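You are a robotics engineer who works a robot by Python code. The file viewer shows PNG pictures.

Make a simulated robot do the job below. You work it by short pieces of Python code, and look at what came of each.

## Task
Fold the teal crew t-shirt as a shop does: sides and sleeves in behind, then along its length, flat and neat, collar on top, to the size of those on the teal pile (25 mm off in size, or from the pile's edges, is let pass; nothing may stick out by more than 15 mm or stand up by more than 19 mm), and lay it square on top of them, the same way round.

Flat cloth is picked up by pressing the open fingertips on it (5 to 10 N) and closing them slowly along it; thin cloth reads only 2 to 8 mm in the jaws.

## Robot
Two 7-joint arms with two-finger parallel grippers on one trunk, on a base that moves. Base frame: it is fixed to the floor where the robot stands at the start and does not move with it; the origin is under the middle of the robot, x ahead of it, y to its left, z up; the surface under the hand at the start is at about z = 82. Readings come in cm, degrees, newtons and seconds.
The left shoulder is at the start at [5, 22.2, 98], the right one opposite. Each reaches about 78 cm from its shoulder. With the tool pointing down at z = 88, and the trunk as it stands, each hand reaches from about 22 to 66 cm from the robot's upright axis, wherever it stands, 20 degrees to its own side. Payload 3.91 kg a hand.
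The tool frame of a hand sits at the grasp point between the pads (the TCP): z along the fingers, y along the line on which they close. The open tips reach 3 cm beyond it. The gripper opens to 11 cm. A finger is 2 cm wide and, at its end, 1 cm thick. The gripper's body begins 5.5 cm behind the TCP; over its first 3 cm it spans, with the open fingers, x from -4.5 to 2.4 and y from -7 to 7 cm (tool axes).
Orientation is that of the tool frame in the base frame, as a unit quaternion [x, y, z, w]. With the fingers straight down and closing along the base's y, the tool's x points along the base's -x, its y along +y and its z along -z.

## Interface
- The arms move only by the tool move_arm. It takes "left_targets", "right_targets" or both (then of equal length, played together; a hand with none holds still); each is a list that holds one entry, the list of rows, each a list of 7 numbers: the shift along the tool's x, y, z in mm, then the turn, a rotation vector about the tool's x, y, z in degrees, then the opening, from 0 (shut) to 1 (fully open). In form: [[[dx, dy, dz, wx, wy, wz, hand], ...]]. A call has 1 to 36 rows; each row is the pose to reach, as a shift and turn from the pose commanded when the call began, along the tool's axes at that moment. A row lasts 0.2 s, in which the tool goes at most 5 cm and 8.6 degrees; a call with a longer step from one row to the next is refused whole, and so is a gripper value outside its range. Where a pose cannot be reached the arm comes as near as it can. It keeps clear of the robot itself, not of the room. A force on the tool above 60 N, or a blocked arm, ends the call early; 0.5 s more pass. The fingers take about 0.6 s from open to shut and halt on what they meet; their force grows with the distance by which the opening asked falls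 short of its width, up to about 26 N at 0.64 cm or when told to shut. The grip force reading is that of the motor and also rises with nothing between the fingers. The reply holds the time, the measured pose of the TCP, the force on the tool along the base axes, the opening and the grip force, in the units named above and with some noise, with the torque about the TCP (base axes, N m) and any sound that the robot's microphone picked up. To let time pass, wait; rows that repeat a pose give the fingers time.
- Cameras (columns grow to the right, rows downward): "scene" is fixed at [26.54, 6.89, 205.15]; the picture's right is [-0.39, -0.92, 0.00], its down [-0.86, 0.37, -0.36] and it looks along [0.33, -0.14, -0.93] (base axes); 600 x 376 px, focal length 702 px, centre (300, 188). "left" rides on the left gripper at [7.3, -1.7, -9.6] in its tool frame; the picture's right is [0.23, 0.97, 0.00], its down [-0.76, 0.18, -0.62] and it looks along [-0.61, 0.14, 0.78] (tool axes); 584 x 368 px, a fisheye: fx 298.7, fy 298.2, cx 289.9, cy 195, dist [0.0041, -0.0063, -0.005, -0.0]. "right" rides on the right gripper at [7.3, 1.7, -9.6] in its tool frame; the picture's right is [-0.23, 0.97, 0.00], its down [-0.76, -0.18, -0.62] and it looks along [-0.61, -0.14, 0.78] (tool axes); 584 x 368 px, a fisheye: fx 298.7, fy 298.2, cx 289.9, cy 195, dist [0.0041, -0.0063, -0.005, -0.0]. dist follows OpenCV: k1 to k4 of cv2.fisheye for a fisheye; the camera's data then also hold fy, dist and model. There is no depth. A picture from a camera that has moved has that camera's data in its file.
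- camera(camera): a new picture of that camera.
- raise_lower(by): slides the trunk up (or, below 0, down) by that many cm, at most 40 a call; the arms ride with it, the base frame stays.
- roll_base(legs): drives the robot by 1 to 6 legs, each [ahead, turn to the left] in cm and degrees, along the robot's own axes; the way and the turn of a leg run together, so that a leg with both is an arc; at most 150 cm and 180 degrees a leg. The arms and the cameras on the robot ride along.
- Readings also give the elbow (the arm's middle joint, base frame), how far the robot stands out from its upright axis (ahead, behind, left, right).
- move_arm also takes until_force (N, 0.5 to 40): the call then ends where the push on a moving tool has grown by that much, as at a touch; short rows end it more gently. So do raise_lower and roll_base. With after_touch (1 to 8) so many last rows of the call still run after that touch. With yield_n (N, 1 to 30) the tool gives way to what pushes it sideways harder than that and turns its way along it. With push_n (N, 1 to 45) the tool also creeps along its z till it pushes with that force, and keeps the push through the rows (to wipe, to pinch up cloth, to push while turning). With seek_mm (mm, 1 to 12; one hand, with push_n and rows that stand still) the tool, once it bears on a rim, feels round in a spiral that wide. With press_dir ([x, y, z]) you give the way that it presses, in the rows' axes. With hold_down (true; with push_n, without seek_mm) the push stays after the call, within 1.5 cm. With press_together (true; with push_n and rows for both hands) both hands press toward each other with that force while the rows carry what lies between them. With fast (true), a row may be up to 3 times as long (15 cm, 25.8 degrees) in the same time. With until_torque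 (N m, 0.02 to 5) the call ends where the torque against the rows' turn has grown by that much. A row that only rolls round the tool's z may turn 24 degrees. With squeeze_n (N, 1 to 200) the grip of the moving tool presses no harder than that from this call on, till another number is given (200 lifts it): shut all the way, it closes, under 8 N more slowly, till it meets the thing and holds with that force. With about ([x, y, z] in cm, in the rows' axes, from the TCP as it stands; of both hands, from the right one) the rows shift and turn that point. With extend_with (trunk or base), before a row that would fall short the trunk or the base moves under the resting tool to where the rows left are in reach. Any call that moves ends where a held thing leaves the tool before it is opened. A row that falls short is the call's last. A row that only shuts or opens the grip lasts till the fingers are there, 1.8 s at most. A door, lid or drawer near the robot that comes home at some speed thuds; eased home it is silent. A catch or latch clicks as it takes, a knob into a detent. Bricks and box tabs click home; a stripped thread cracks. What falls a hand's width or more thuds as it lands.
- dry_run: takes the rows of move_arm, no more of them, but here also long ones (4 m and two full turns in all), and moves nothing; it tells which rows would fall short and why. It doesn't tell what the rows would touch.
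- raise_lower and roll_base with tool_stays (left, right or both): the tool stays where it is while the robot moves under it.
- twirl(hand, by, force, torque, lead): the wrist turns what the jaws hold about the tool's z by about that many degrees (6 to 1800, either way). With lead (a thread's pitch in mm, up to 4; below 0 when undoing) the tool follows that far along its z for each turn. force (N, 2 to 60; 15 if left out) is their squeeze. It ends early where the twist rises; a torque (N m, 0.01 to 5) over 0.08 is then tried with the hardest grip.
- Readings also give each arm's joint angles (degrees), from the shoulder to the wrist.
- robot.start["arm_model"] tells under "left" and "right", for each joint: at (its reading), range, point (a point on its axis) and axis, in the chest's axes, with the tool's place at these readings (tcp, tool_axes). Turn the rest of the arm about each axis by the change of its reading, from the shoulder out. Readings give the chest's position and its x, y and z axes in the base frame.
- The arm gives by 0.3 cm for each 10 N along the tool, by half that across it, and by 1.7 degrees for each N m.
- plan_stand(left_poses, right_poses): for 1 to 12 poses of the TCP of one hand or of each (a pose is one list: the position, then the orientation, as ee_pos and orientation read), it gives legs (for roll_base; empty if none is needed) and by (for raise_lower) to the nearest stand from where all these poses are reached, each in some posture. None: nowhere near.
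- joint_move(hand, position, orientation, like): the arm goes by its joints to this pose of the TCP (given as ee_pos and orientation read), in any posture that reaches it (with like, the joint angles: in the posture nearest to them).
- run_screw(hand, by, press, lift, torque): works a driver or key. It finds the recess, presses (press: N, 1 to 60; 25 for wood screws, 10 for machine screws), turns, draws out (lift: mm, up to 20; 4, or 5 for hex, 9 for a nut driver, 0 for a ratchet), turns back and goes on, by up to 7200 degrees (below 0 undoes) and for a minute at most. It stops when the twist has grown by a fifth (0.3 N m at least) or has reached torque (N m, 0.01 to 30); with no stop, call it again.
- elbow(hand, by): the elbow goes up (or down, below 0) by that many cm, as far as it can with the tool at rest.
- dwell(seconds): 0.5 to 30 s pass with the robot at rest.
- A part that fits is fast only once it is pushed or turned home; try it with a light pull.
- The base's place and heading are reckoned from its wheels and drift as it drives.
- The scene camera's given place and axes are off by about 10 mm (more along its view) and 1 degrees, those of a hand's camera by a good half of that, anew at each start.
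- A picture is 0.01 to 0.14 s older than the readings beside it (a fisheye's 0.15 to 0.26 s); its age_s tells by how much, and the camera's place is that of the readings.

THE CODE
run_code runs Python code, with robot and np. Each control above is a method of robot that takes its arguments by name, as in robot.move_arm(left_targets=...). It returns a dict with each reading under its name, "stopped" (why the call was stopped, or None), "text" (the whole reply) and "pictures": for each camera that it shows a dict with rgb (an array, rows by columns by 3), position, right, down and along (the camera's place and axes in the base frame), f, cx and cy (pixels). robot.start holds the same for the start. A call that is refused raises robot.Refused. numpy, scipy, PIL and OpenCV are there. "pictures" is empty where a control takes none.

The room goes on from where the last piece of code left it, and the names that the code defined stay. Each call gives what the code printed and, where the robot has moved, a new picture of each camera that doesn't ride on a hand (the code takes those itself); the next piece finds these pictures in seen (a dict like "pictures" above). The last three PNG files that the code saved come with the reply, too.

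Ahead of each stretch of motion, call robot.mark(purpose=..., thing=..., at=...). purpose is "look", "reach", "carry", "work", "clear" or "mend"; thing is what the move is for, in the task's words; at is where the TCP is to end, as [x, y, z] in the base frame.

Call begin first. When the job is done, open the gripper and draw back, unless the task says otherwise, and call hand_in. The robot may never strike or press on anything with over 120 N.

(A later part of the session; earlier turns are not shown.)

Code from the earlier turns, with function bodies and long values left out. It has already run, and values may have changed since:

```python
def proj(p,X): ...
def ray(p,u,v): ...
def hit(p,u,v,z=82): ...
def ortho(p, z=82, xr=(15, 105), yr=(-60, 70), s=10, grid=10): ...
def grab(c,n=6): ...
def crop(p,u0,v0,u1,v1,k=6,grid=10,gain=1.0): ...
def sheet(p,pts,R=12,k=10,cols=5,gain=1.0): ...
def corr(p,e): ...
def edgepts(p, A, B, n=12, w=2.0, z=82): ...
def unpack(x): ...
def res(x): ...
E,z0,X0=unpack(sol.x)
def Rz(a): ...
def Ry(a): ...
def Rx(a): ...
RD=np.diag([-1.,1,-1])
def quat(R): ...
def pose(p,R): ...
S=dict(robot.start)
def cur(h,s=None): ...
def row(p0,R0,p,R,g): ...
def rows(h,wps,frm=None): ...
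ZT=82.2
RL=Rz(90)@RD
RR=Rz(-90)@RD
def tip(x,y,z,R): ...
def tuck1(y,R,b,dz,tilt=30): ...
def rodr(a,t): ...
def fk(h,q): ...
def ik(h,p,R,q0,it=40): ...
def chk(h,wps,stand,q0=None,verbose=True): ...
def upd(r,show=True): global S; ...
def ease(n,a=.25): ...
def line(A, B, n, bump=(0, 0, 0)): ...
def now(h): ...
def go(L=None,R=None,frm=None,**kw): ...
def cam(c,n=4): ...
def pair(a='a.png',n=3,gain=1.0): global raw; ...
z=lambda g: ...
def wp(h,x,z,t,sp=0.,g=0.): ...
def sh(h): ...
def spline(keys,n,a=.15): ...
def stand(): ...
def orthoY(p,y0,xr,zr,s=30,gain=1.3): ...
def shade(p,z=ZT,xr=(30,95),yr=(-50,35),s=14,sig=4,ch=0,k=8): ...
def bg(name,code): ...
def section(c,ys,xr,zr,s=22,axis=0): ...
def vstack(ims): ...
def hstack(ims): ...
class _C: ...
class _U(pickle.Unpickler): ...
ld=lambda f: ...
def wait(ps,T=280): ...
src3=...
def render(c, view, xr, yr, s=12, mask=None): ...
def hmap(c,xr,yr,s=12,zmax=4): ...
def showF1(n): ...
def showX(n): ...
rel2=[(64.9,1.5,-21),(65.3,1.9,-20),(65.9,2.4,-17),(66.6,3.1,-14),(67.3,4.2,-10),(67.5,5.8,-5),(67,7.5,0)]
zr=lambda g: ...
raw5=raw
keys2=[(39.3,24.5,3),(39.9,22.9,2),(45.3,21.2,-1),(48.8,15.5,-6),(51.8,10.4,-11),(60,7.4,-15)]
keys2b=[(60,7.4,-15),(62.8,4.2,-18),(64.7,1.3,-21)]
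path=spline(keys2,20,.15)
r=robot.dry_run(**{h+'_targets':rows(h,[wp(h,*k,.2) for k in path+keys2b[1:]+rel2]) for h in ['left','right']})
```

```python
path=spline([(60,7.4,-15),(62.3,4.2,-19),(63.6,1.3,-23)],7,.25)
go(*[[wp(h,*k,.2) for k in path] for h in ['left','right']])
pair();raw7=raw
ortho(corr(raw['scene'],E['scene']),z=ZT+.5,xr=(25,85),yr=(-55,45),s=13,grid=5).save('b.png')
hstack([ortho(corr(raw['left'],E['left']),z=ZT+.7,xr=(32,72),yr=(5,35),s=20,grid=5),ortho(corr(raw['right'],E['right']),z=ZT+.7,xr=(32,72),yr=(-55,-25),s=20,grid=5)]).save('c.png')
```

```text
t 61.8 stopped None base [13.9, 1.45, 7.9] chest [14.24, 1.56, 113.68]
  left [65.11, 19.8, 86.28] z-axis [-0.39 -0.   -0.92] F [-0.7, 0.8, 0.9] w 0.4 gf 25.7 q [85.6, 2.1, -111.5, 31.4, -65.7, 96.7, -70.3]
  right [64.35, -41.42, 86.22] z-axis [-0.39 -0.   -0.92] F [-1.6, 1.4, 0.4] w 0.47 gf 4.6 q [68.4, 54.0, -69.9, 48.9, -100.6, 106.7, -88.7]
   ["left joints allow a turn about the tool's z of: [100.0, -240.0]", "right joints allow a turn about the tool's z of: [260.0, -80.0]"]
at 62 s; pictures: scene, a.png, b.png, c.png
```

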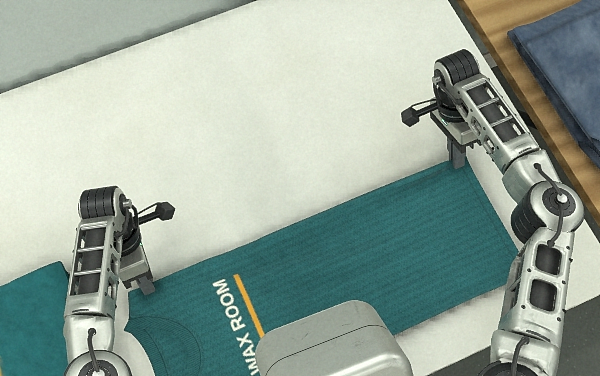

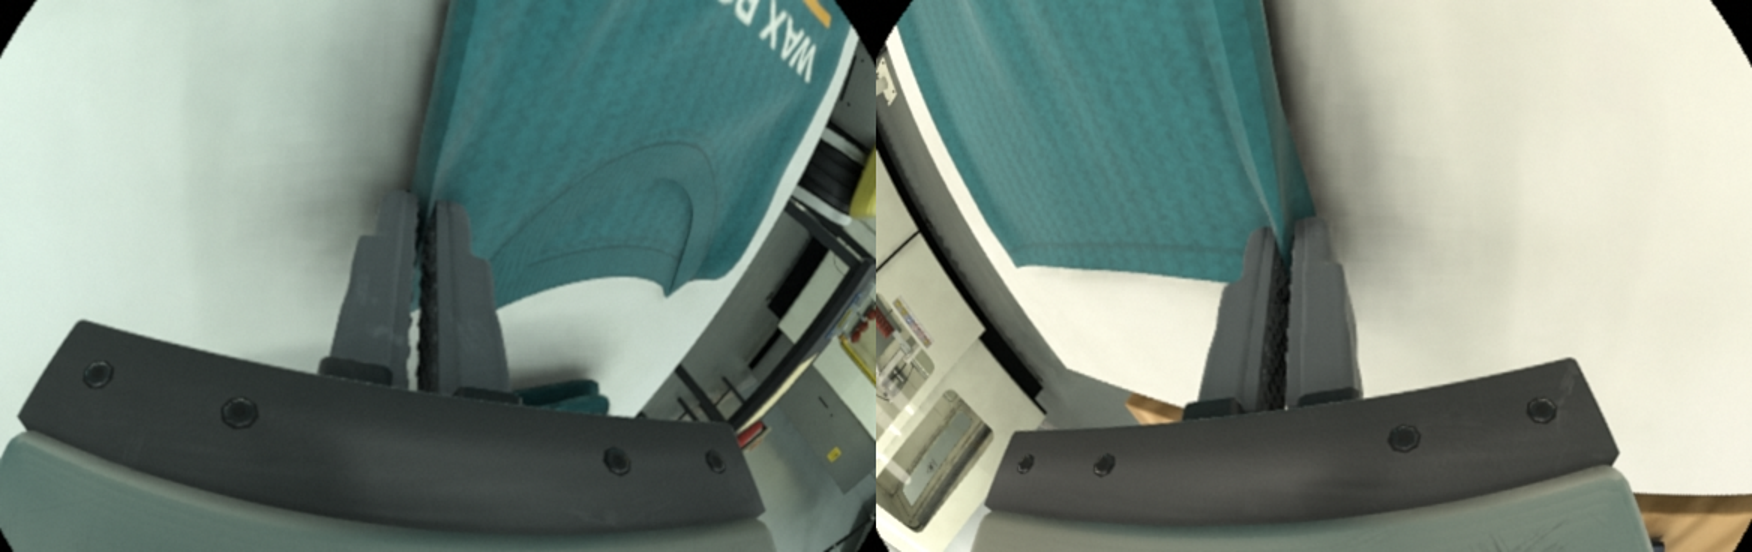

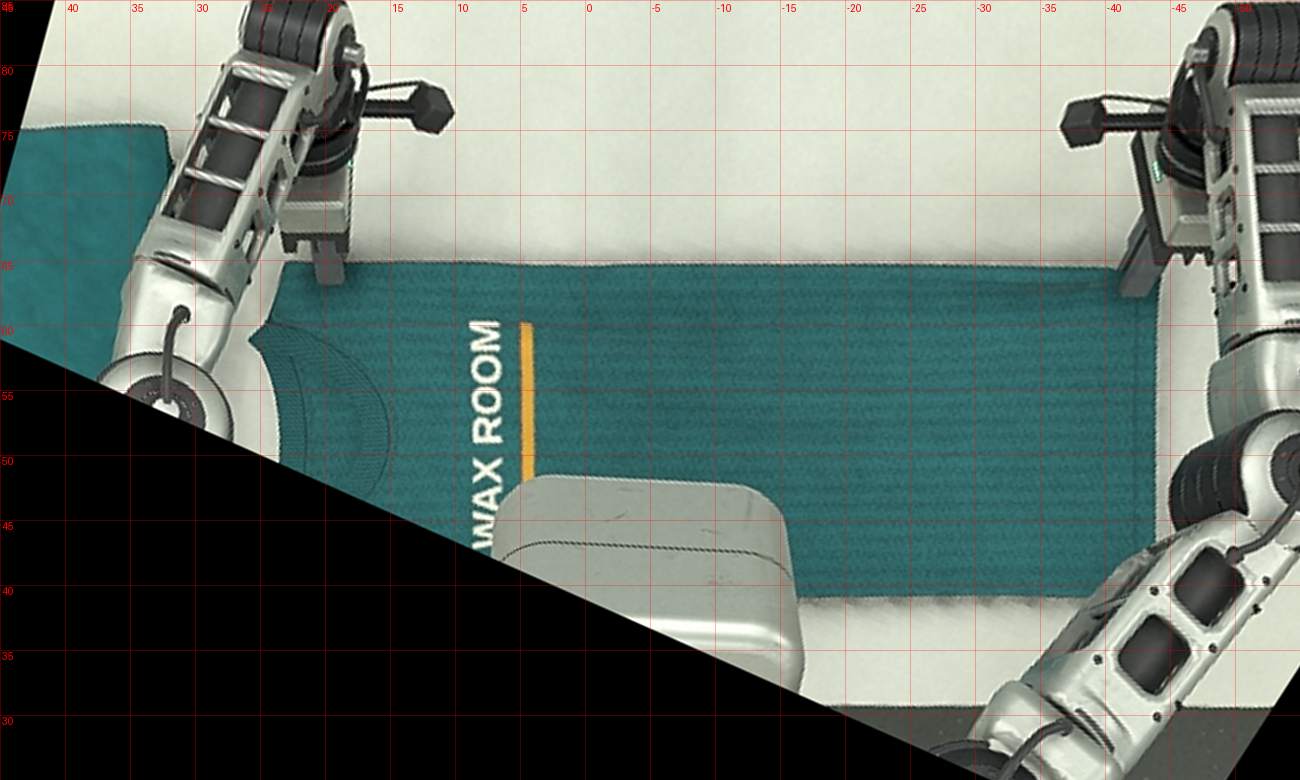

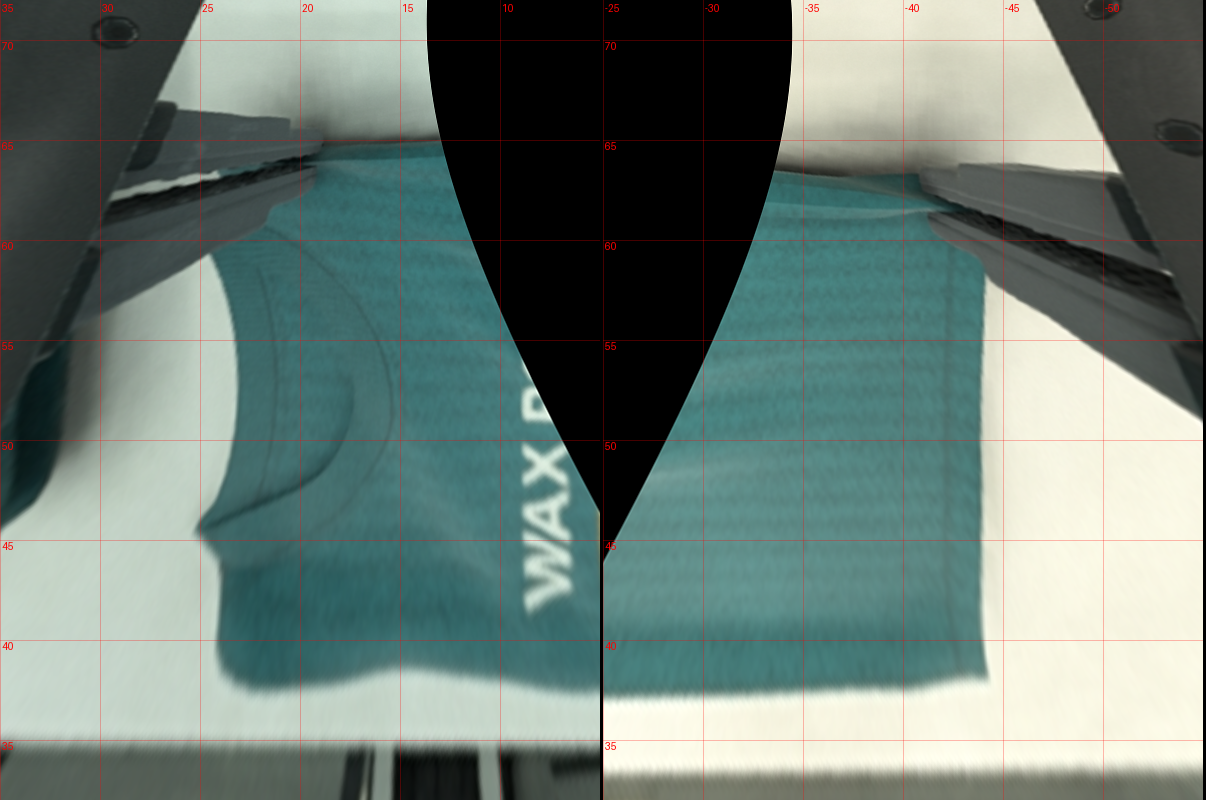

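```python
pull=[(64.0,1.25,-22,.2,0),(64.5,1.2,-21,.2,0),(64.7,1.2,-20,.2,0)]
rel=[(64.7,1.2,-20,.2,.12),(64.9,1.4,-20,.2,.2),(65.3,1.8,-19,.2,.24),(65.9,2.3,-16,.2,.25),(66.6,3.0,-13,.2,.27),(67.2,4.1,-9,.2,.3),(67.3,5.8,-5,.2,.35),(66.3,8,-2,.2,.42),(64.5,10,0,.2,.48),(63,11,0,.2,.5),(62.5,11.3,0,.2,.5)]
r=robot.dry_run(**{h+'_targets':rows(h,[wp(h,*k) for k in pull+rel]) for h in ['left','right']});print(r['text'])
if 'every row' in r['text']:
    go(*[[wp(h,*k) for k in pull] for h in ['left','right']])
    robot.mark(purpose='clear',thing='teal t-shirt, far fold',at=[62.9,19.8,96.5])
    go(*[[wp(h,*k) for k in rel] for h in ['left','right']])
    pair();raw8=raw
    ortho(corr(raw['scene'],E['scene']),z=ZT+.5,xr=(25,85),yr=(-55,45),s=13,grid=5).save('b.png')
    vstack([orthoY(corr(raw['right'],E['right']),-43.6,(34,72),(78,90),s=30),hstack([ortho(corr(raw['left'],E['left']),z=ZT+.7,xr=(32,72),yr=(5,35),s=19,grid=5),ortho(corr(raw['right'],E['right']),z=ZT+.7,xr=(32,72),yr=(-55,-25),s=19,grid=5)])]).save('c.png')
```

```text
every row is in reach
t 62.9 stopped None base [13.9, 1.45, 7.9] chest [14.22, 1.57, 113.68]
  left [66.12, 19.8, 86.24] z-axis [-0.35  0.   -0.94] F [-2.0, 0.4, -1.0] w 0.4 gf 26.0 q [85.7, 1.6, -111.5, 30.3, -66.6, 94.6, -71.2]
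  right [65.33, -41.38, 86.26] z-axis [-0.35 -0.   -0.94] F [-2.6, -0.5, 1.4] w 0.47 gf 5.3 q [68.7, 53.8, -69.4, 48.5, -101.0, 104.5, -89.0]
   ["left joints allow a turn about the tool's z of: [100.0, -250.0]", "right joints allow a turn about the tool's z of: [260.0, -80.0]"]
t 65.9 stopped None base [13.9, 1.45, 7.9] chest [14.24, 1.56, 113.85]
  left [62.98, 19.84, 96.54] z-axis [-0.   -0.01 -1.  ] F [0.7, 0.5, -1.1] w 5.61 gf 0.1 q [106.5, 24.1, -112.3, 81.2, -72.1, 77.4, -46.0]
  right [62.05, -41.42, 96.47] z-axis [ 0.  0. -1.] F [-0.4, -0.7, 1.8] w 5.55 gf 0.0 q [68.5, 77.8, -61.1, 86.8, -94.9, 97.5, -74.6]
   ["left joints allow a turn about the tool's z of: [120.0, -230.0]", "right joints allow a turn about the tool's z of: [240.0, -90.0]"]
at 66 s; pictures: scene, a.png, b.png, c.png
```

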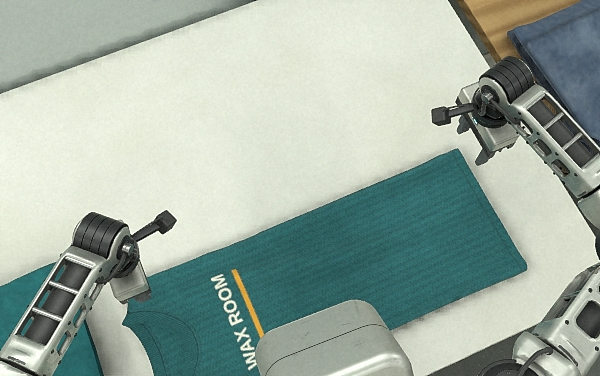

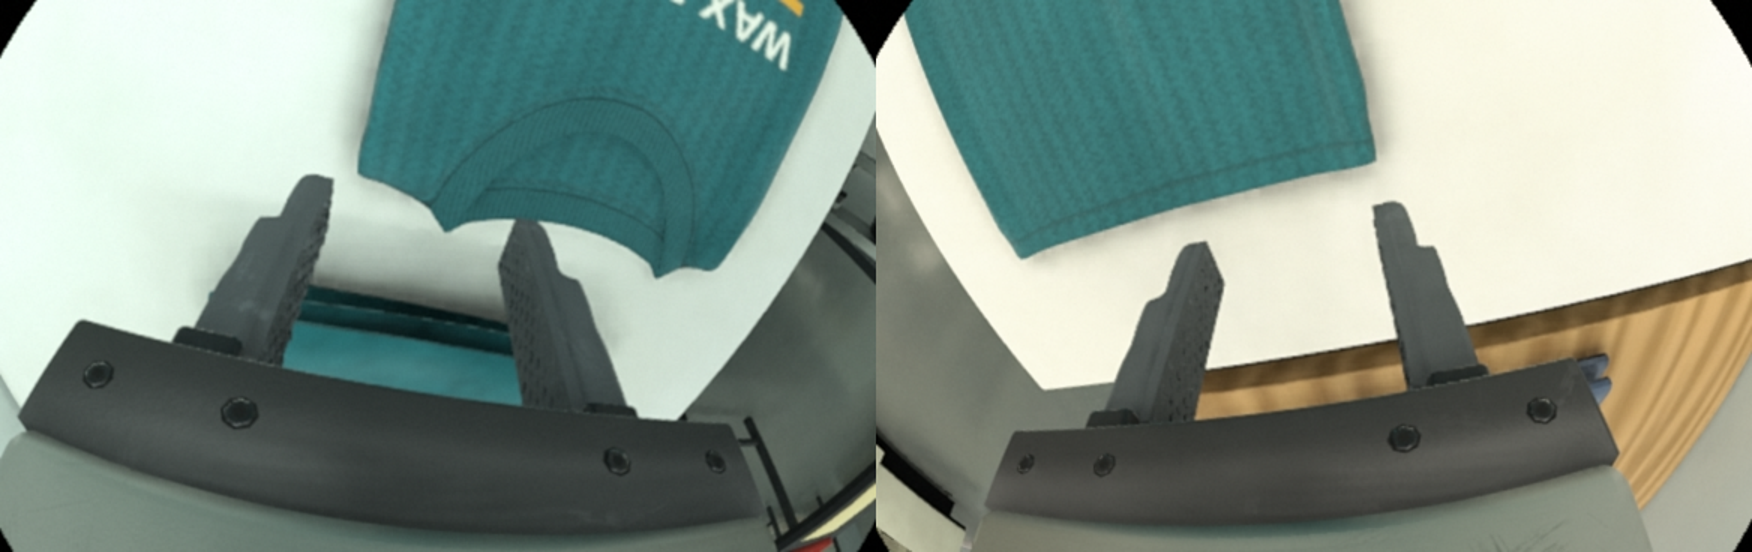

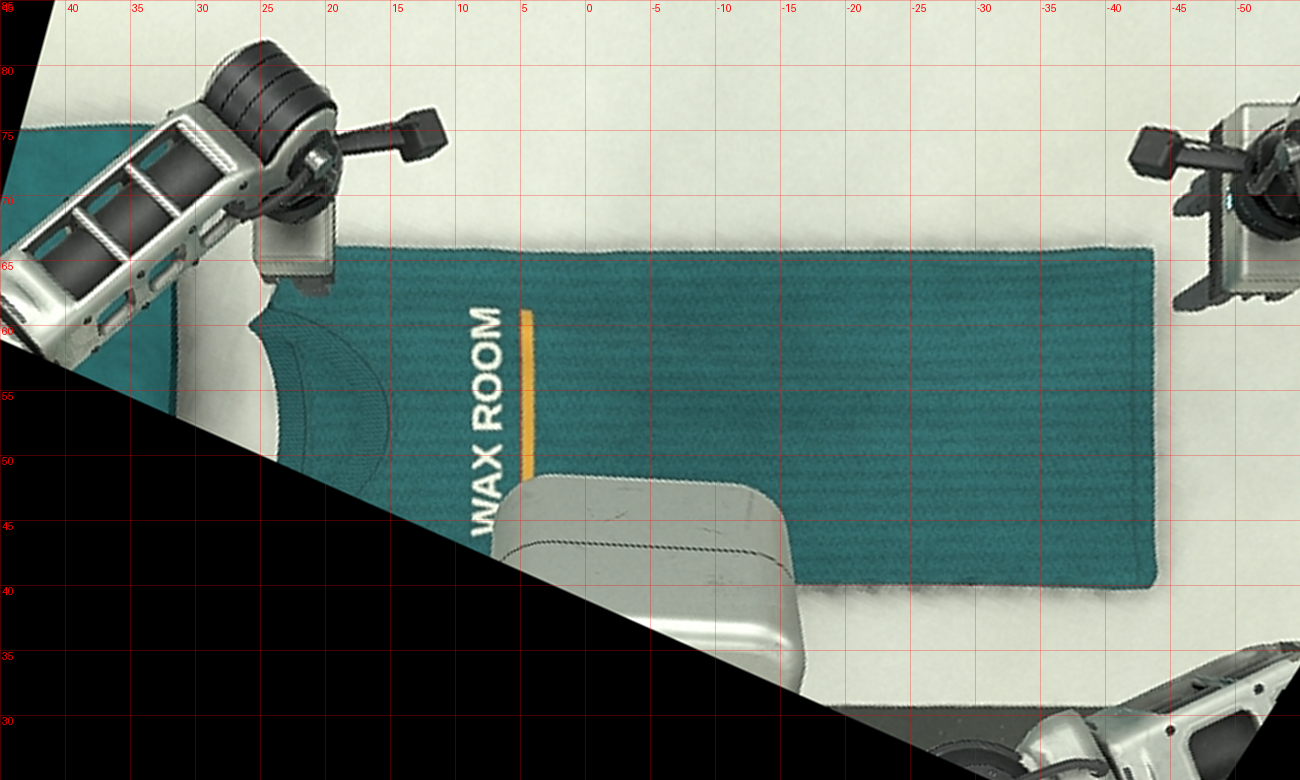

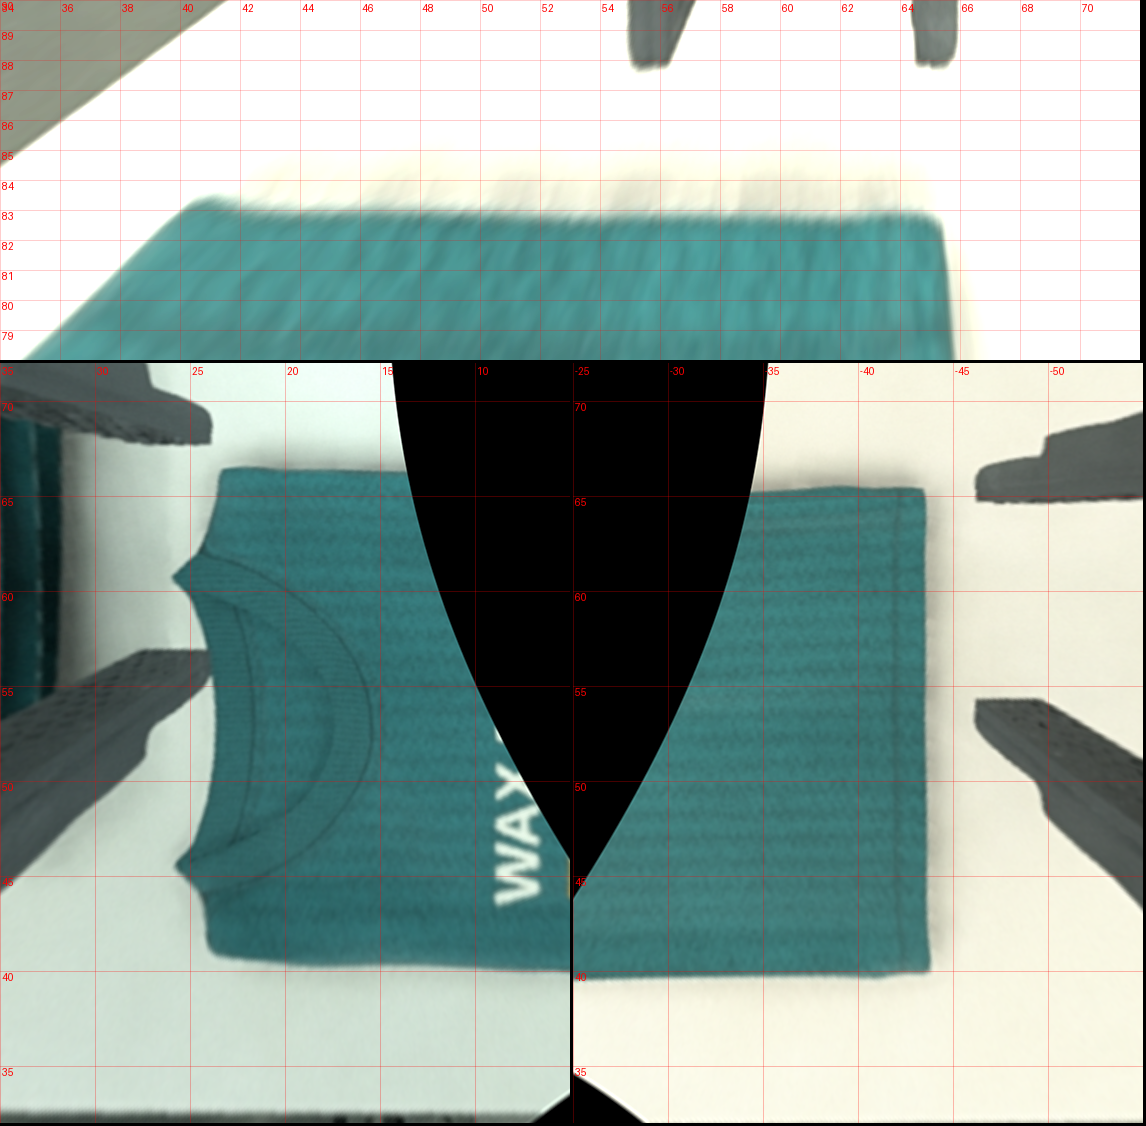

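```python
RN=RD.copy(); RF=Rz(180)@RD
def after(legs,st=None):
    x,y,h=(st or S['robot x, y, heading'])[:3]
    for a,t in legs:
        for i in range(50):
            h+=t/100;x+=a/50*np.cos(np.radians(h));y+=a/50*np.sin(np.radians(h));h+=t/100
    return np.round([x,y,h],1)
for x in [76,79,82,85,88]:
    r=robot.plan_stand(left_poses=[pose([x,24,85],RL)],right_poses=[pose([x,-20,85],RR)])
    print(x,r['legs'],r['by'],after(r['legs']) if r['legs'] is not None else None)
def pp(x,y,z,t,R,o=0): 
    M=Rx(t)@Ry(o)@R;return (tip(x,y,z,M),M,0.)
print(pp(0,0,0,30,RN)[1][:,2])
for t in [30,50,70,90]:
    L=[pp(53.3,68,120,t,RN),pp(53.3,33.3,88.7,30,RN)];R_=[pp(66.6,68,120,t,RF),pp(66.6,33.3,88.7,30,RF)]
    r=robot.plan_stand(left_poses=[pose(*w[:2]) for w in L],right_poses=[pose(*w[:2]) for w in R_])
    print(t,r['legs'],r['by'],after(r['legs']) if r['legs'] is not None else None)
for u in [5,6,7]:
    r=robot.dry_run(left_targets=rows('left',[pp(40+u,-9,ZT+8,0,RN),pp(40+u,-9,ZT,0,RN)]),right_targets=rows('right',[pp(65.8-u,-9,ZT+8,0,RF),pp(65.8-u,-9,ZT,0,RF)]));print(u,r['text'])
```

```text
76 [[0.0, 45.0], [10.61, 0.0], [0.0, -45.0]] -20.0 [20.3  9.9  7.9]
79 None None None
82 None None None
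85 None None None
88 None None None
[ 0.    0.5  -0.87]
30 None None None
50 None None None
70 None None None
90 None None None
5 every row is in reach
6 every row is in reach
7 every row is in reach
at 66 s; pictures: scene
```

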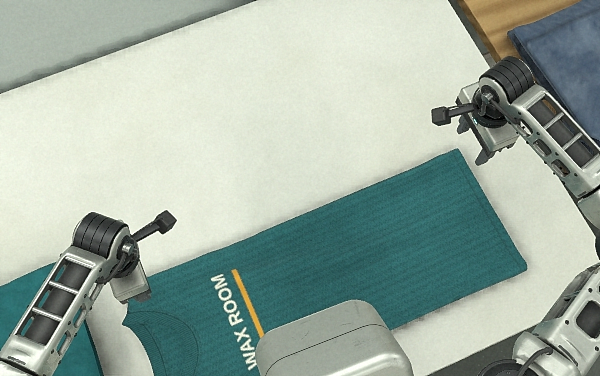

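```python
qL0=chk('left',[pp(46.5,-9,ZT+8,0,RN),pp(46.5,-9,ZT,0,RN)],stand())[1]
qR0=chk('right',[pp(59.3,-9,ZT+8,0,RF),pp(59.3,-9,ZT,0,RF)],stand())[1]
def laypath(x,R,t): return [pp(x,30,124,min(t,40),R),pp(x,50,124,t,R),pp(x,69,121,t,R),pp(x,62,117,t*.9,R),pp(x,48,103,(t+30)/2,R),pp(x,33.3,88.7,30,R),pp(x,29,93,15,R)]
out=[]
for bx in [17,19.5]:
 for yb in [6,12,18,24,30]:
  for hd in [30,40,50,60]:
   for t in [45,65,85]:
    st=(bx,yb,hd,122)
    a=chk('left',laypath(53.3,RN,t),st,qL0,False)[0]
    b=chk('right',laypath(66.6,RF,t),st,qR0,False)[0] if a>0 else -1
    if min(a,b)>3: print(st,t,round(a),round(b))
```

```text
l [46.5 -9.  93.2] [ 97. -13. -99.  88. -83.  80. -88.] err 0.0 elb [ 45.  19. 117.] mg 10 j2
l [46.5 -9.  85.2] [  83.  -14. -102.   84.  -96.   79.  -88.] err 0.0 elb [ 45.  19. 110.] mg 9 j2
r [59.3 -9.  93.2] [ 79.  43. -79. 106. -97.  96.  70.] err 0.0 elb [ 47. -35. 110.] mg 19 j6
r [59.3 -9.  85.2] [  71.   42.  -84.  103. -105.   87.   68.] err 0.0 elb [ 47. -35. 106.] mg 28 j6
at 66 s; pictures: none, as the robot has not moved
```

```python
for st,t in [((19.5,24,40,122),60)]:
    chk('left',laypath(53.3,RN,t),st,qL0);chk('right',laypath(66.6,RF,t),st,qR0)
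    print()
    chk('left',laypath(53.3,RF,t),st,qL0+np.array([0,0,0,0,0,0,180]));chk('right',laypath(66.6,RN,t),st,qR0-np.array([0,0,0,0,0,0,180]))
```

```text
l [ 53.3   28.07 126.3 ] [ 146.  -23.  -96.   53.  -59.  115. -139.] err 11.5 elb [ 29.  44. 144.] mg 0 j2
l [ 53.3  47.4 125.5] [ 146.  -22. -118.   78.  -71.  103. -145.] err 0.0 elb [ 29.  44. 144.] mg 1 j2
l [ 53.3  66.4 122.5] [ 133.    1. -126.   85.  -95.   95. -151.] err 0.0 elb [ 27.  58. 141.] mg 20 j6
l [ 53.3   59.57 118.76] [ 132.   -5. -123.   88.  -87.   95. -143.] err 0.0 elb [ 29.  55. 141.] mg 18 j2
l [ 53.3   45.88 105.12] [ 113.  -20. -116.   85.  -88.   98. -123.] err 0.0 elb [ 36.  52. 132.] mg 3 j2
l [53.3 31.8 91.3] [  69.  -23. -103.   67. -120.  107. -120.] err 6.6 elb [ 37.  50. 112.] mg 0 j2
l [53.3  28.22 95.9 ] [  78.  -23.  -97.   73. -107.   99. -118.] err 4.6 elb [ 38.  51. 116.] mg 0 j2
r [ 66.6   28.07 126.3 ] [ 91.  77. -51. 115. -66.  86.  85.] err 0.0 elb [ 62.  -7. 123.] mg 29 j6
r [ 66.6  47.4 125.5] [ 85.  52. -58. 107. -90.  58.  96.] err 0.0 elb [ 67.   5. 121.] mg 37 j4
r [ 66.6  66.4 122.5] [  88.   18.  -66.   70. -100.   51.   90.] err 0.0 elb [ 65.  23. 122.] mg 41 j2
r [ 66.6   59.57 118.76] [  85.   30.  -68.   87. -100.   56.   95.] err 0.0 elb [ 67.  17. 121.] mg 53 j2
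r [ 66.6   45.88 105.12] [  70.   55.  -72.  110. -103.   50.   94.] err 0.0 elb [ 66.   4. 116.] mg 34 j4
r [66.6 31.8 91.3] [  56.   72.  -80.  116. -106.   45.   84.] err 0.0 elb [ 63.  -5. 116.] mg 28 j4
r [66.6  28.22 95.9 ] [  65.   73.  -78.  120. -101.   68.   86.] err 0.0 elb [ 63.  -5. 118.] mg 24 j4

l [ 53.3   28.07 126.3 ] [146. -23. -96.  53. -59. 115.  41.] err 11.5 elb [ 29.  44. 144.] mg 0 j2
l [ 53.3  47.4 125.5] [ 146.  -22. -118.   78.  -71.  103.   35.] err 0.0 elb [ 29.  44. 144.] mg 1 j2
l [ 53.3  66.4 122.5] [ 133.    1. -126.   86.  -95.   95.   29.] err 0.0 elb [ 27.  58. 141.] mg 20 j6
l [ 53.3   59.57 118.76] [ 132.   -5. -123.   88.  -87.   95.   37.] err 0.0 elb [ 29.  56. 141.] mg 18 j2
l [ 53.3   45.88 105.12] [ 113.  -20. -116.   85.  -88.   98.   57.] err 0.0 elb [ 36.  52. 132.] mg 3 j2
l [53.3 31.8 91.3] [  69.  -23. -103.   67. -120.  107.   60.] err 6.6 elb [ 37.  50. 112.] mg 0 j2
l [53.3  28.22 95.9 ] [  78.  -23.  -97.   73. -107.   99.   62.] err 4.6 elb [ 38.  51. 116.] mg 0 j2
r [ 66.6   28.07 126.3 ] [ 91.  77. -51. 115. -66.  86. -95.] err 0.0 elb [ 62.  -7. 123.] mg 29 j6
r [ 66.6  47.4 125.5] [ 85.  52. -58. 107. -90.  58. -84.] err 0.0 elb [ 67.   5. 121.] mg 37 j4
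r [ 66.6  66.4 122.5] [  88.   18.  -66.   70. -100.   51.  -90.] err 0.0 elb [ 65.  23. 122.] mg 41 j2
r [ 66.6   59.57 118.76] [  85.   30.  -68.   87. -100.   56.  -85.] err 0.0 elb [ 67.  17. 121.] mg 53 j2
r [ 66.6   45.88 105.12] [  70.   55.  -72.  110. -103.   50.  -86.] err 0.0 elb [ 66.   4. 116.] mg 34 j4
r [66.6 31.8 91.3] [  56.   72.  -80.  116. -106.   45.  -96.] err 0.0 elb [ 63.  -5. 116.] mg 28 j4
r [66.6  28.22 95.9 ] [  65.   73.  -78.  120. -101.   68.  -94.] err 0.0 elb [ 63.  -5. 118.] mg 24 j4
at 66 s; pictures: none, as the robot has not moved
```

```python
src4=src3.replace("def __init__(s,c=1.3,","def __init__(s,c=1.3,kf=.2,comp=.03,").replace("k=0;sc=[]","k=0;sc=[];HH=[]").replace("sc.append(","HH.append((a,b,o[0],o[1],np.sign((e0[0]*e1[1]-e0[1]*e1[0]))));sc.append(")
src4=src4.replace("s.sc=np.array(sc)","s.sc=np.array(sc);HH=np.array(HH).astype(int);s.H=HH;s.thf=kf*h*np.where(s.sc>.85,1,.6);s.mf=np.zeros(k);s.tp=np.zeros(k);s.comp=comp")
old=src4[src4.index("                q=s.Q@(x+v*.0015)"):src4.index("            y=x+v*(dt*.2)")]
new='''                if it%12==0:
                    H=s.H;e0=x[H[:,1]]-x[H[:,0]];nh=np.cross(e0,x[H[:,2]]-x[H[:,3]])*H[:,4:5];nh/=np.sqrt(dot(nh,nh))[:,None]+1e-9
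                q=s.Q@(x+v*.0012);qa=np.sqrt(dot(q,q))+1e-9;sg=np.where(np.abs(s.tp)>2,np.sign(s.tp),np.sign(dot(q,nh)));th=2*np.arcsin(np.clip(qa*s.sc/2,0,.97))
                big=th>.5;ts=np.where(big,th*sg,dot(q,nh)*s.sc);s.mf=np.clip(s.mf+3*(ts-s.tp),-s.thf,s.thf);s.tp=ts
                dd=np.where(big[:,None],q*(sg/qa)[:,None],nh)
                Fb=s.Qt@(q*np.minimum((th+1e-6)/np.sin(th+1e-6),2.)[:,None]+dd*(s.mf/s.sc/np.maximum(np.cos(th/2),.5))[:,None])
'''
src4=src4.replace(old,new).replace("F=-(s.Dt@(e*(s.k*(1-s.L/l))[:,None]))","st=1-s.L/l;st=np.where(st>0,st,st*s.comp+np.minimum(st+.08,0)*.2);F=-(s.Dt@(e*(s.k*st)[:,None]))")
open('mycloth.py','w').write(src4)
t12='''
c=Cloth(%s);sp_=(0,.2,0);nm='%s'
c.pinch([(59.1,19.4),(59.1,-41.5)],0);save(c,nm+'_0.pk')
c.move([(0,0,0,0),(1.3,0,4,-3),(9.8,0,26,-20)],2.2,spread=sp_);c.hold(.4);save(c,nm+'_1.pk')
keys=[(69,26,20),(67.8,22.6,21),(63.5,20.6,22),(57.5,15.0,25),(53.2,10.3,27),(48.8,8.0,28),(44,3.6,30),(41,1.3,30)]
K=[(x-59.2,0,z,-t) for x,z,t in keys]
c.move(K,3.5,spread=sp_);c.run(.5);save(c,nm+'_2.pk')
i=np.argmin(np.hypot(c.U[:,0]-24.75,c.U[:,1]+20));c.x[:,0]+=76.1-c.x[i,0]
c.pinch([(64.8,19.4),(64.8,-41.5)],0)
keys=[(39.3,24.5,-3),(39.9,22.9,-2),(45.3,21.2,1),(48.8,15.5,6),(51.8,10.4,11),(60,7.4,15),(62.3,4.2,19),(63.6,1.3,23),(64.2,1.2,20)]
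K=[(x-64.8,0,z,t) for x,z,t in keys]
c.move([(0,0,0,0),(-2.5,0,4,0),(-12.8,0,14,0),K[0]],2.4,spread=sp_);c.hold(.4);save(c,nm+'_3.pk')
c.move(K,4,spread=sp_);c.run(.5);save(c,nm+'_4.pk')
'''
wait([bg('j1',t12%('c=1.15,kf=.2,comp=.03','M')),bg('j2',t12%('c=1.4,kf=.12,comp=.1','N'))])
for n,f in [('M','a.png'),('N','b.png')]:
    s_=lambda k,xr,zt:section(ld(f'{n}_{k}.pk'),[-44,-20,9],xr,(-1,zt),s=18)
    vstack([s_(0,(35,100),4),hstack([s_(1,(60,100),30),s_(3,(32,57),30)]),s_(2,(35,100),4),s_(4,(35,100),4)]).save(f)
```

```text
done 62.53107476234436
 done 59.291412353515625
at 66 s; pictures: a.png, b.png
```

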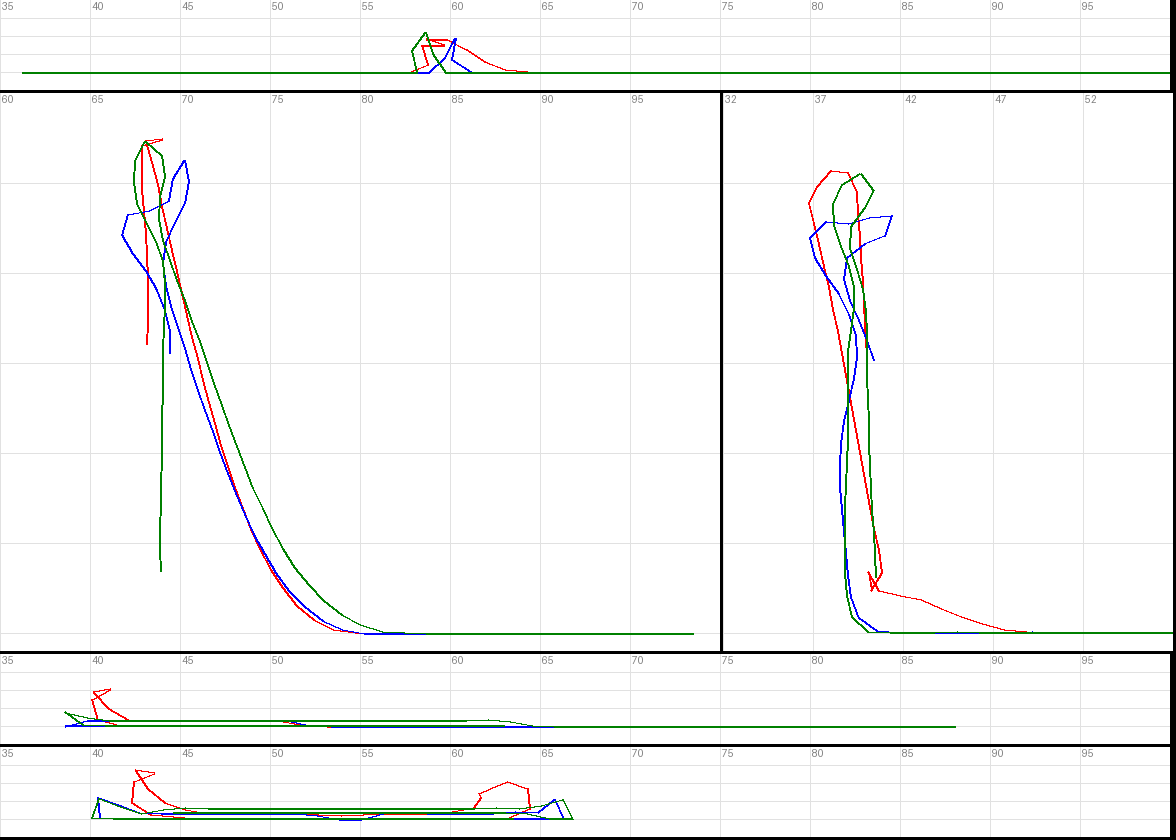

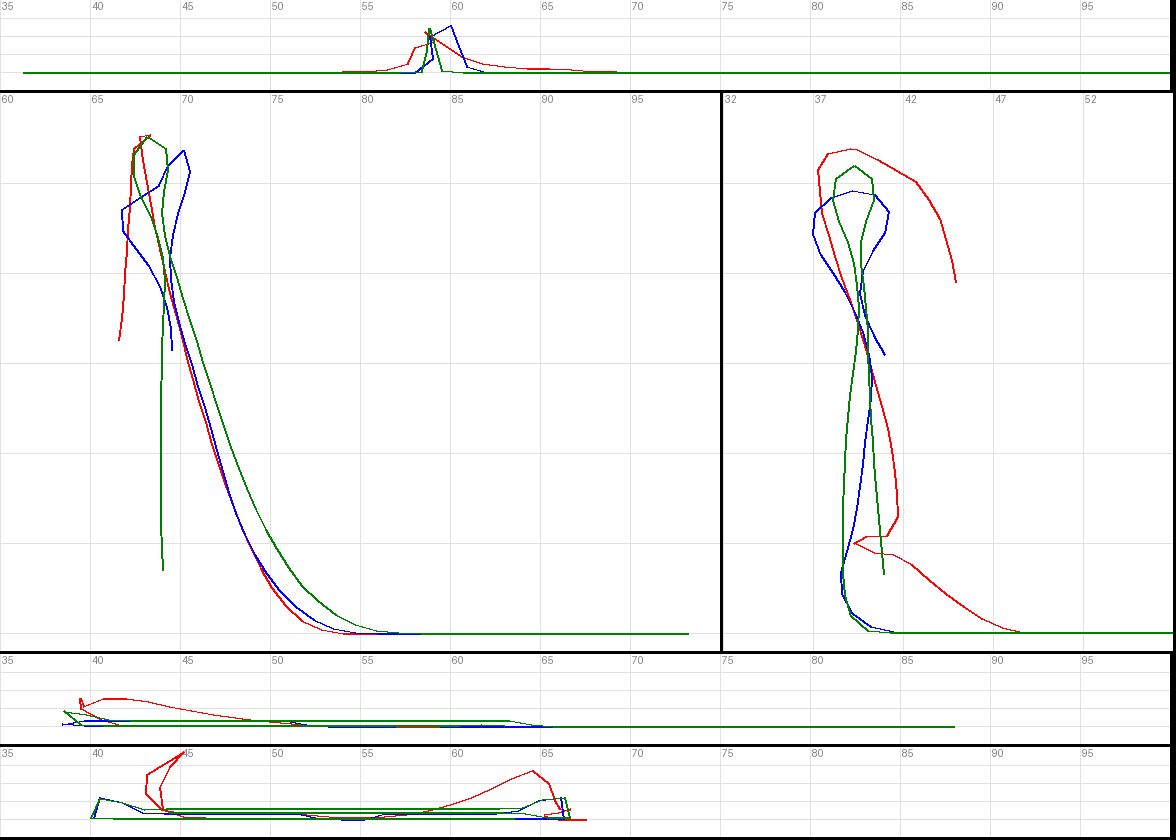

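```python
t5='''
c=Cloth(%s);c.x=load('C_5.pk').x.copy();c.run(.3,damp=15);nm='%s';u=%s;T=%s;xa,xb=c.x[:,0].min(),c.x[:,0].max();ym=-9.3
c.pinch([(xb-u,ym),(xa+u,ym)],1,w=5.4);save(c,nm+'_0.pk')
c.move([(0,0,0,0),(0,12,18,T*.3),(0,24,37,T)],2.2,axis=0);c.hold(1.0);save(c,nm+'_1.pk')
d=T/75*2.5
c.move([(0,24,37,T),(0,23,32.5-d*.3,T),(0,17+d*.3,30.5-d*.3,T*.9),(0,4+d*.6,17,(T+25)/2),(0,-9+d,4.5,28),(0,-12+d,1.5,25)],3.5,axis=0);save(c,nm+'_2.pk');c.run(.6);save(c,nm+'_3.pk')
'''
def showF1(n):
    c1=ld(n+'_1.pk');c3=ld(n+'_3.pk');nb=lambda U:not(abs(U[0])<13.2 and U[1]>-9);y0=-c3.x[:,1].max()-2;y1=-c1.x[:,1].mean()
    return hstack([render(c1,'py',(36,71),(0,41),8,nb),render(c1,'px',(y1-9,y1+9),(0,41),8),render(c3,'top',(y0,y0+40),(33,74),8,nb),hmap(c3,(y0,y0+40),(33,74),8)])
M_='c=1.25,kf=.2,comp=.1'
wait([bg('j1',t5%(M_,'E',4,20)),bg('j2',t5%(M_,'G',6.5,20))])
wait([bg('j1',t5%(M_,'J',4,75)),bg('j2',t5%(M_,'K',6.5,75))])
vstack([showF1('E'),showF1('G')]).save('a.png');vstack([showF1('J'),showF1('K')]).save('b.png')
```

```text
done 42.48298954963684
 done 41.571317195892334

done 40.72032690048218
 done 40.79699110984802
at 66 s; pictures: a.png, b.png
```

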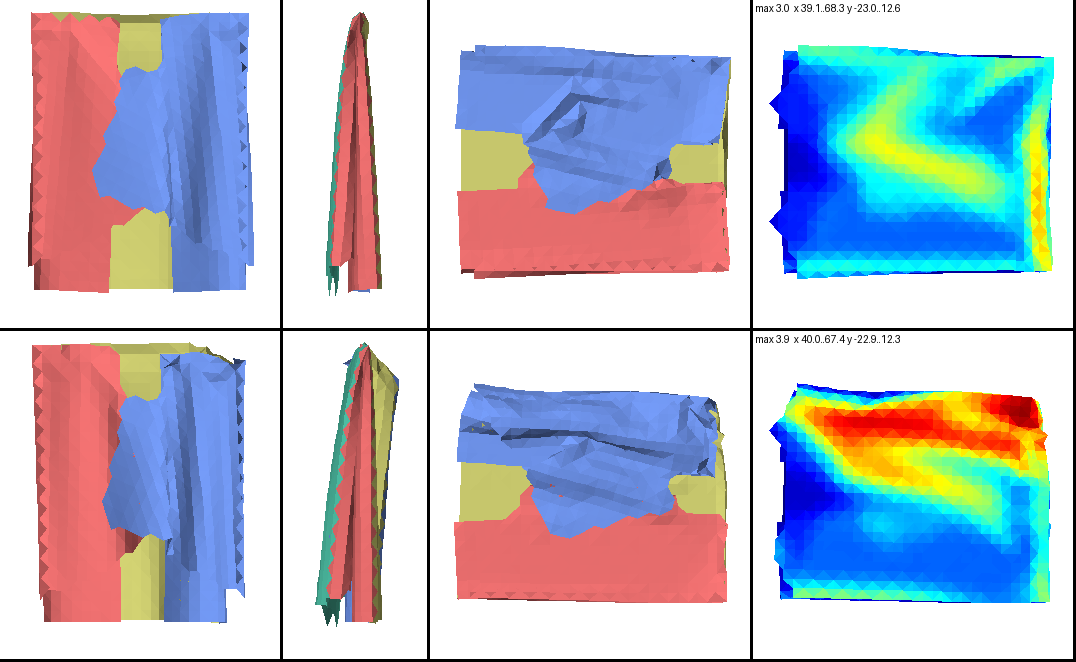

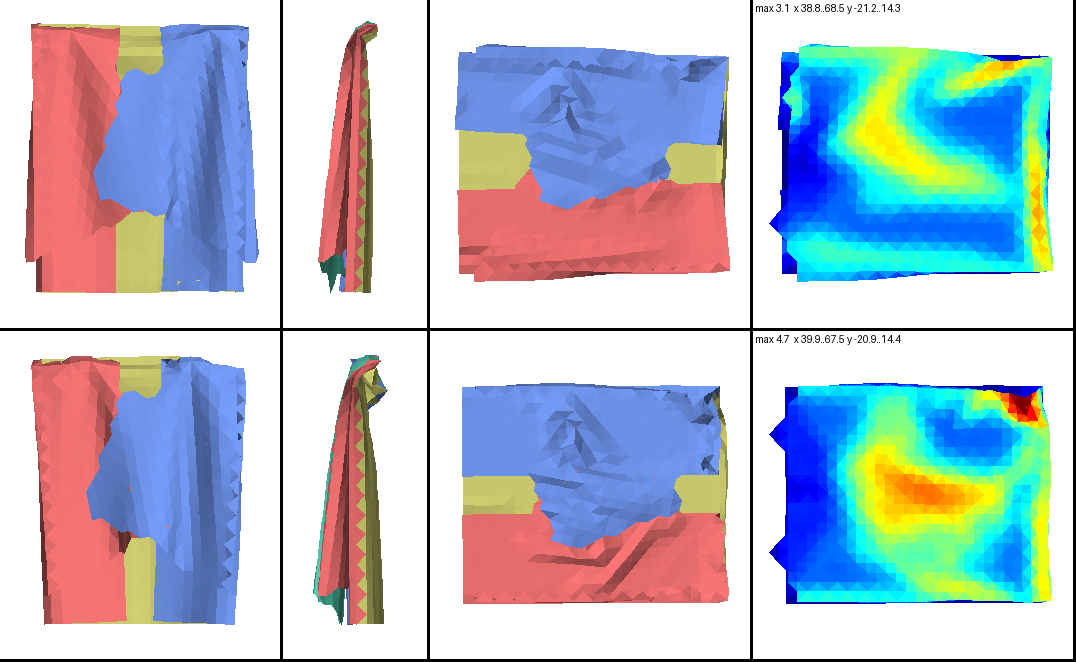

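```python
XN,XF=52.0,67.8
def ph1(x,R,T): return [pp(x,45,124,T*.6,R),pp(x,67,121,T,R),pp(x,60,116.5,T*.9,R),pp(x,52,108,T*.75,R)]
def ph2(x,R,T): return [pp(x,52,108,T*.75,R),pp(x,42,98,T*.5,R),pp(x,33.2,88.6,22,R),pp(x,30,92,10,R)]
qL1=[140,-10,-115,80,-75,100,-135];qR1=[88,50,-58,105,-90,60,95]
def both(f,st,T): return [round(float(chk('left',f(XN,RN,T),st,qL1,False)[0]),1),round(float(chk('right',f(XF,RF,T),st,qR1,False)[0]),1)]
for bx,by in [(19.5,5.5),(19.5,10),(19.5,16),(19.5,22)]:
  for hd in [15,25,35,45,55,65]:
    st=(bx,by,hd,123.5);print(st,'ph1',[both(ph1,st,T) for T in (55,75)],'ph2',both(ph2,st,70))
```

```text
(19.5, 5.5, 15, 123.5) ph1 [[4.6, -29.6], [2.5, -26.0]] ph2 [11.4, -7.4]
(19.5, 5.5, 25, 123.5) ph1 [[5.8, -19.6], [10.4, -67.1]] ph2 [17.0, 3.7]
(19.5, 5.5, 35, 123.5) ph1 [[3.5, -65.3], [15.9, -7.7]] ph2 [20.4, 27.4]
(19.5, 5.5, 45, 123.5) ph1 [[0.0, -70.7], [12.8, -2.4]] ph2 [17.7, 40.5]
(19.5, 5.5, 55, 123.5) ph1 [[0.0, -70.2], [6.8, 35.3]] ph2 [7.8, 41.2]
(19.5, 5.5, 65, 123.5) ph1 [[-6.5, 26.0], [-1.4, 39.2]] ph2 [-3.5, 36.3]
(19.5, 10, 15, 123.5) ph1 [[9.6, -24.0], [1.5, -65.1]] ph2 [12.7, -3.7]
(19.5, 10, 25, 123.5) ph1 [[12.3, -63.7], [9.5, -13.6]] ph2 [16.5, 20.4]
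(19.5, 10, 35, 123.5) ph1 [[9.4, -4.6], [15.0, -2.3]] ph2 [19.7, 38.2]
(19.5, 10, 45, 123.5) ph1 [[4.5, -67.2], [15.8, 27.0]] ph2 [12.9, 40.8]
(19.5, 10, 55, 123.5) ph1 [[0.0, 27.5], [6.3, 40.3]] ph2 [2.9, 37.2]
(19.5, 10, 65, 123.5) ph1 [[-2.2, 24.7], [-3.3, 38.6]] ph2 [-6.6, 29.1]
(19.5, 16, 15, 123.5) ph1 [[7.8, -51.2], [1.1, -65.6]] ph2 [13.2, 17.6]
(19.5, 16, 25, 123.5) ph1 [[15.4, -65.0], [8.5, -3.8]] ph2 [16.7, 34.2]
(19.5, 16, 35, 123.5) ph1 [[17.2, 8.7], [13.5, 23.7]] ph2 [14.0, 41.1]
(19.5, 16, 45, 123.5) ph1 [[11.9, 28.3], [9.0, 40.9]] ph2 [4.8, 36.8]
(19.5, 16, 55, 123.5) ph1 [[4.6, 25.5], [0.3, 37.0]] ph2 [-3.6, 28.3]
(19.5, 16, 65, 123.5) ph1 [[-4.7, 23.4], [-6.4, 28.5]] ph2 [-11.3, 21.4]
(19.5, 22, 15, 123.5) ph1 [[9.2, -54.6], [1.8, -0.3]] ph2 [15.1, 30.5]
(19.5, 22, 25, 123.5) ph1 [[15.4, 9.8], [7.1, 20.6]] ph2 [13.8, 41.2]
(19.5, 22, 35, 123.5) ph1 [[15.9, 28.9], [9.7, 37.9]] ph2 [4.9, 37.6]
(19.5, 22, 45, 123.5) ph1 [[7.4, 26.4], [1.5, 36.2]] ph2 [-2.9, 28.8]
(19.5, 22, 55, 123.5) ph1 [[-1.1, 24.3], [-4.0, 27.3]] ph2 [-10.0, 21.5]
(19.5, 22, 65, 123.5) ph1 [[-7.8, 22.0], [-9.9, 20.0]] ph2 [-16.4, 16.0]
at 66 s; pictures: none, as the robot has not moved
```

```python
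def emu(wps,st):
    s0=stand();M=Rz(s0[2]-st[2]);return [(M@(w[0]-np.array([st[0],st[1],st[3]]))+np.array([s0[0],s0[1],s0[3]]),M@w[1],w[2]) for w in wps]
s0=stand();sA=(s0[0],s0[1],s0[2],123.5);sB=(19.6,5.6,54,123.5)
def lift(h):
    R=RN if h=='left' else RF;x=45 if h=='left' else 60.8
    return [pp(x,-10,ZT+5,0,R),pp(x,-10,ZT,0,R),pp(x,-2,ZT+14,3,R),pp(x,5,ZT+28,12,R),pp(x,9,ZT+41,25,R)]
for h in ['left','right']: chk(h,lift(h),sA)
W={h:emu(lift(h),sA) for h in ['left','right']}
W['left']+=emu(ph1(XN,RN,75)+ph2(XN,RN,75)[1:],sB);W['right']+=emu(ph1(XF,RF,75)+ph2(XF,RF,75)[1:],sB)
try: print(robot.dry_run(**{h+'_targets':rows(h,W[h]) for h in W})['text'])
except robot.Refused as e: print(e)
chk('left',ph1(XN,RN,75)+ph2(XN,RN,75)[1:],sB,qL1);chk('right',ph1(XF,RF,75)+ph2(XF,RF,75)[1:],sB,qR1);
```

```text
l [ 45.  -10.   90.2] [  77.  -16. -107.   81. -100.   75.  -87.] err 0.0 elb [ 44.  18. 117.] mg 7 j2
l [ 45.  -10.   85.2] [  64.  -16. -104.   75. -113.   78.  -92.] err 0.0 elb [ 42.  18. 111.] mg 7 j2
l [45.   -2.16 99.2 ] [ 83.  -1. -94. 101. -98.  91. -85.] err 0.0 elb [ 46.  26. 120.] mg 22 j2
l [ 45.     4.38 113.13] [114.   6. -95. 106. -68.  93. -90.] err 0.0 elb [ 43.  29. 135.] mg 22 j6
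l [ 45.     7.73 125.92] [ 147.    1. -110.   95.  -42.  100. -113.] err 0.0 elb [ 33.  25. 148.] mg 15 j6
r [ 60.8 -10.   90.2] [  56.   39.  -71.   96. -116.   89.   60.] err 0.0 elb [ 45. -34. 111.] mg 26 j6
r [ 60.8 -10.   85.2] [  52.   37.  -73.   90. -119.   83.   58.] err 0.0 elb [ 44. -33. 109.] mg 32 j6
r [60.8  -2.16 99.2 ] [  72.   30.  -76.   96. -104.   93.   70.] err 0.0 elb [ 49. -30. 116.] mg 22 j6
r [ 60.8    4.38 113.13] [ 91.  24. -76.  90. -86.  93.  75.] err 0.0 elb [ 51. -26. 125.] mg 22 j6
r [ 60.8    7.73 125.92] [103.  20. -70.  80. -74.  91.  74.] err 0.0 elb [ 51. -24. 131.] mg 24 j6
every row is in reach
l [ 52.    42.88 126.12] [ 131.  -12. -110.   69.  -85.   95. -163.] err 0.0 elb [ 24.  36. 142.] mg 9 j7
l [ 52.    64.1  121.78] [ 113.   -5. -126.   59. -126.   82. -164.] err 0.0 elb [ 24.  43. 134.] mg 8 j7
l [ 52.    57.23 117.65] [ 113.   -6. -123.   69. -120.   89. -158.] err 0.0 elb [ 25.  42. 134.] mg 14 j7
l [ 52.    49.51 109.67] [ 106.   -9. -117.   75. -116.   94. -149.] err 0.0 elb [ 26.  42. 131.] mg 14 j2
l [ 52.    40.17 100.38] [  93.  -11. -109.   76. -114.   94. -144.] err 0.0 elb [ 28.  42. 124.] mg 12 j2
l [52.   32.08 91.38] [  75.  -14. -103.   72. -119.   90. -143.] err 0.0 elb [ 28.  39. 116.] mg 9 j2
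l [52.   29.48 94.95] [  76.  -11.  -94.   76. -111.   91. -145.] err 0.0 elb [ 27.  41. 116.] mg 12 j2
r [ 67.8   42.88 126.12] [ 94.  43. -65.  86. -95.  73.  97.] err 0.0 elb [ 69.   4. 126.] mg 42 j6
r [ 67.8   64.1  121.78] [ 83.  10. -60.  41. -96.  30.  69.] err 0.0 elb [ 61.  18. 121.] mg 33 j2
r [ 67.8   57.23 117.65] [  80.   27.  -67.   67. -106.   35.   91.] err 0.0 elb [ 66.  11. 119.] mg 50 j2
r [ 67.8   49.51 109.67] [  74.   40.  -71.   84. -110.   41.   98.] err 0.0 elb [ 68.   5. 117.] mg 54 j5
r [ 67.8   40.17 100.38] [  70.   50.  -77.   94. -109.   51.   99.] err 0.0 elb [ 69.  -0. 117.] mg 50 j4
r [67.8  32.08 91.38] [  64.   55.  -83.   97. -110.   56.   98.] err 0.0 elb [ 69.  -3. 116.] mg 47 j4
r [67.8  29.48 94.95] [  71.   54.  -83.   98. -104.   73.   98.] err 0.0 elb [ 70.  -2. 118.] mg 42 j6
at 66 s; pictures: scene
```

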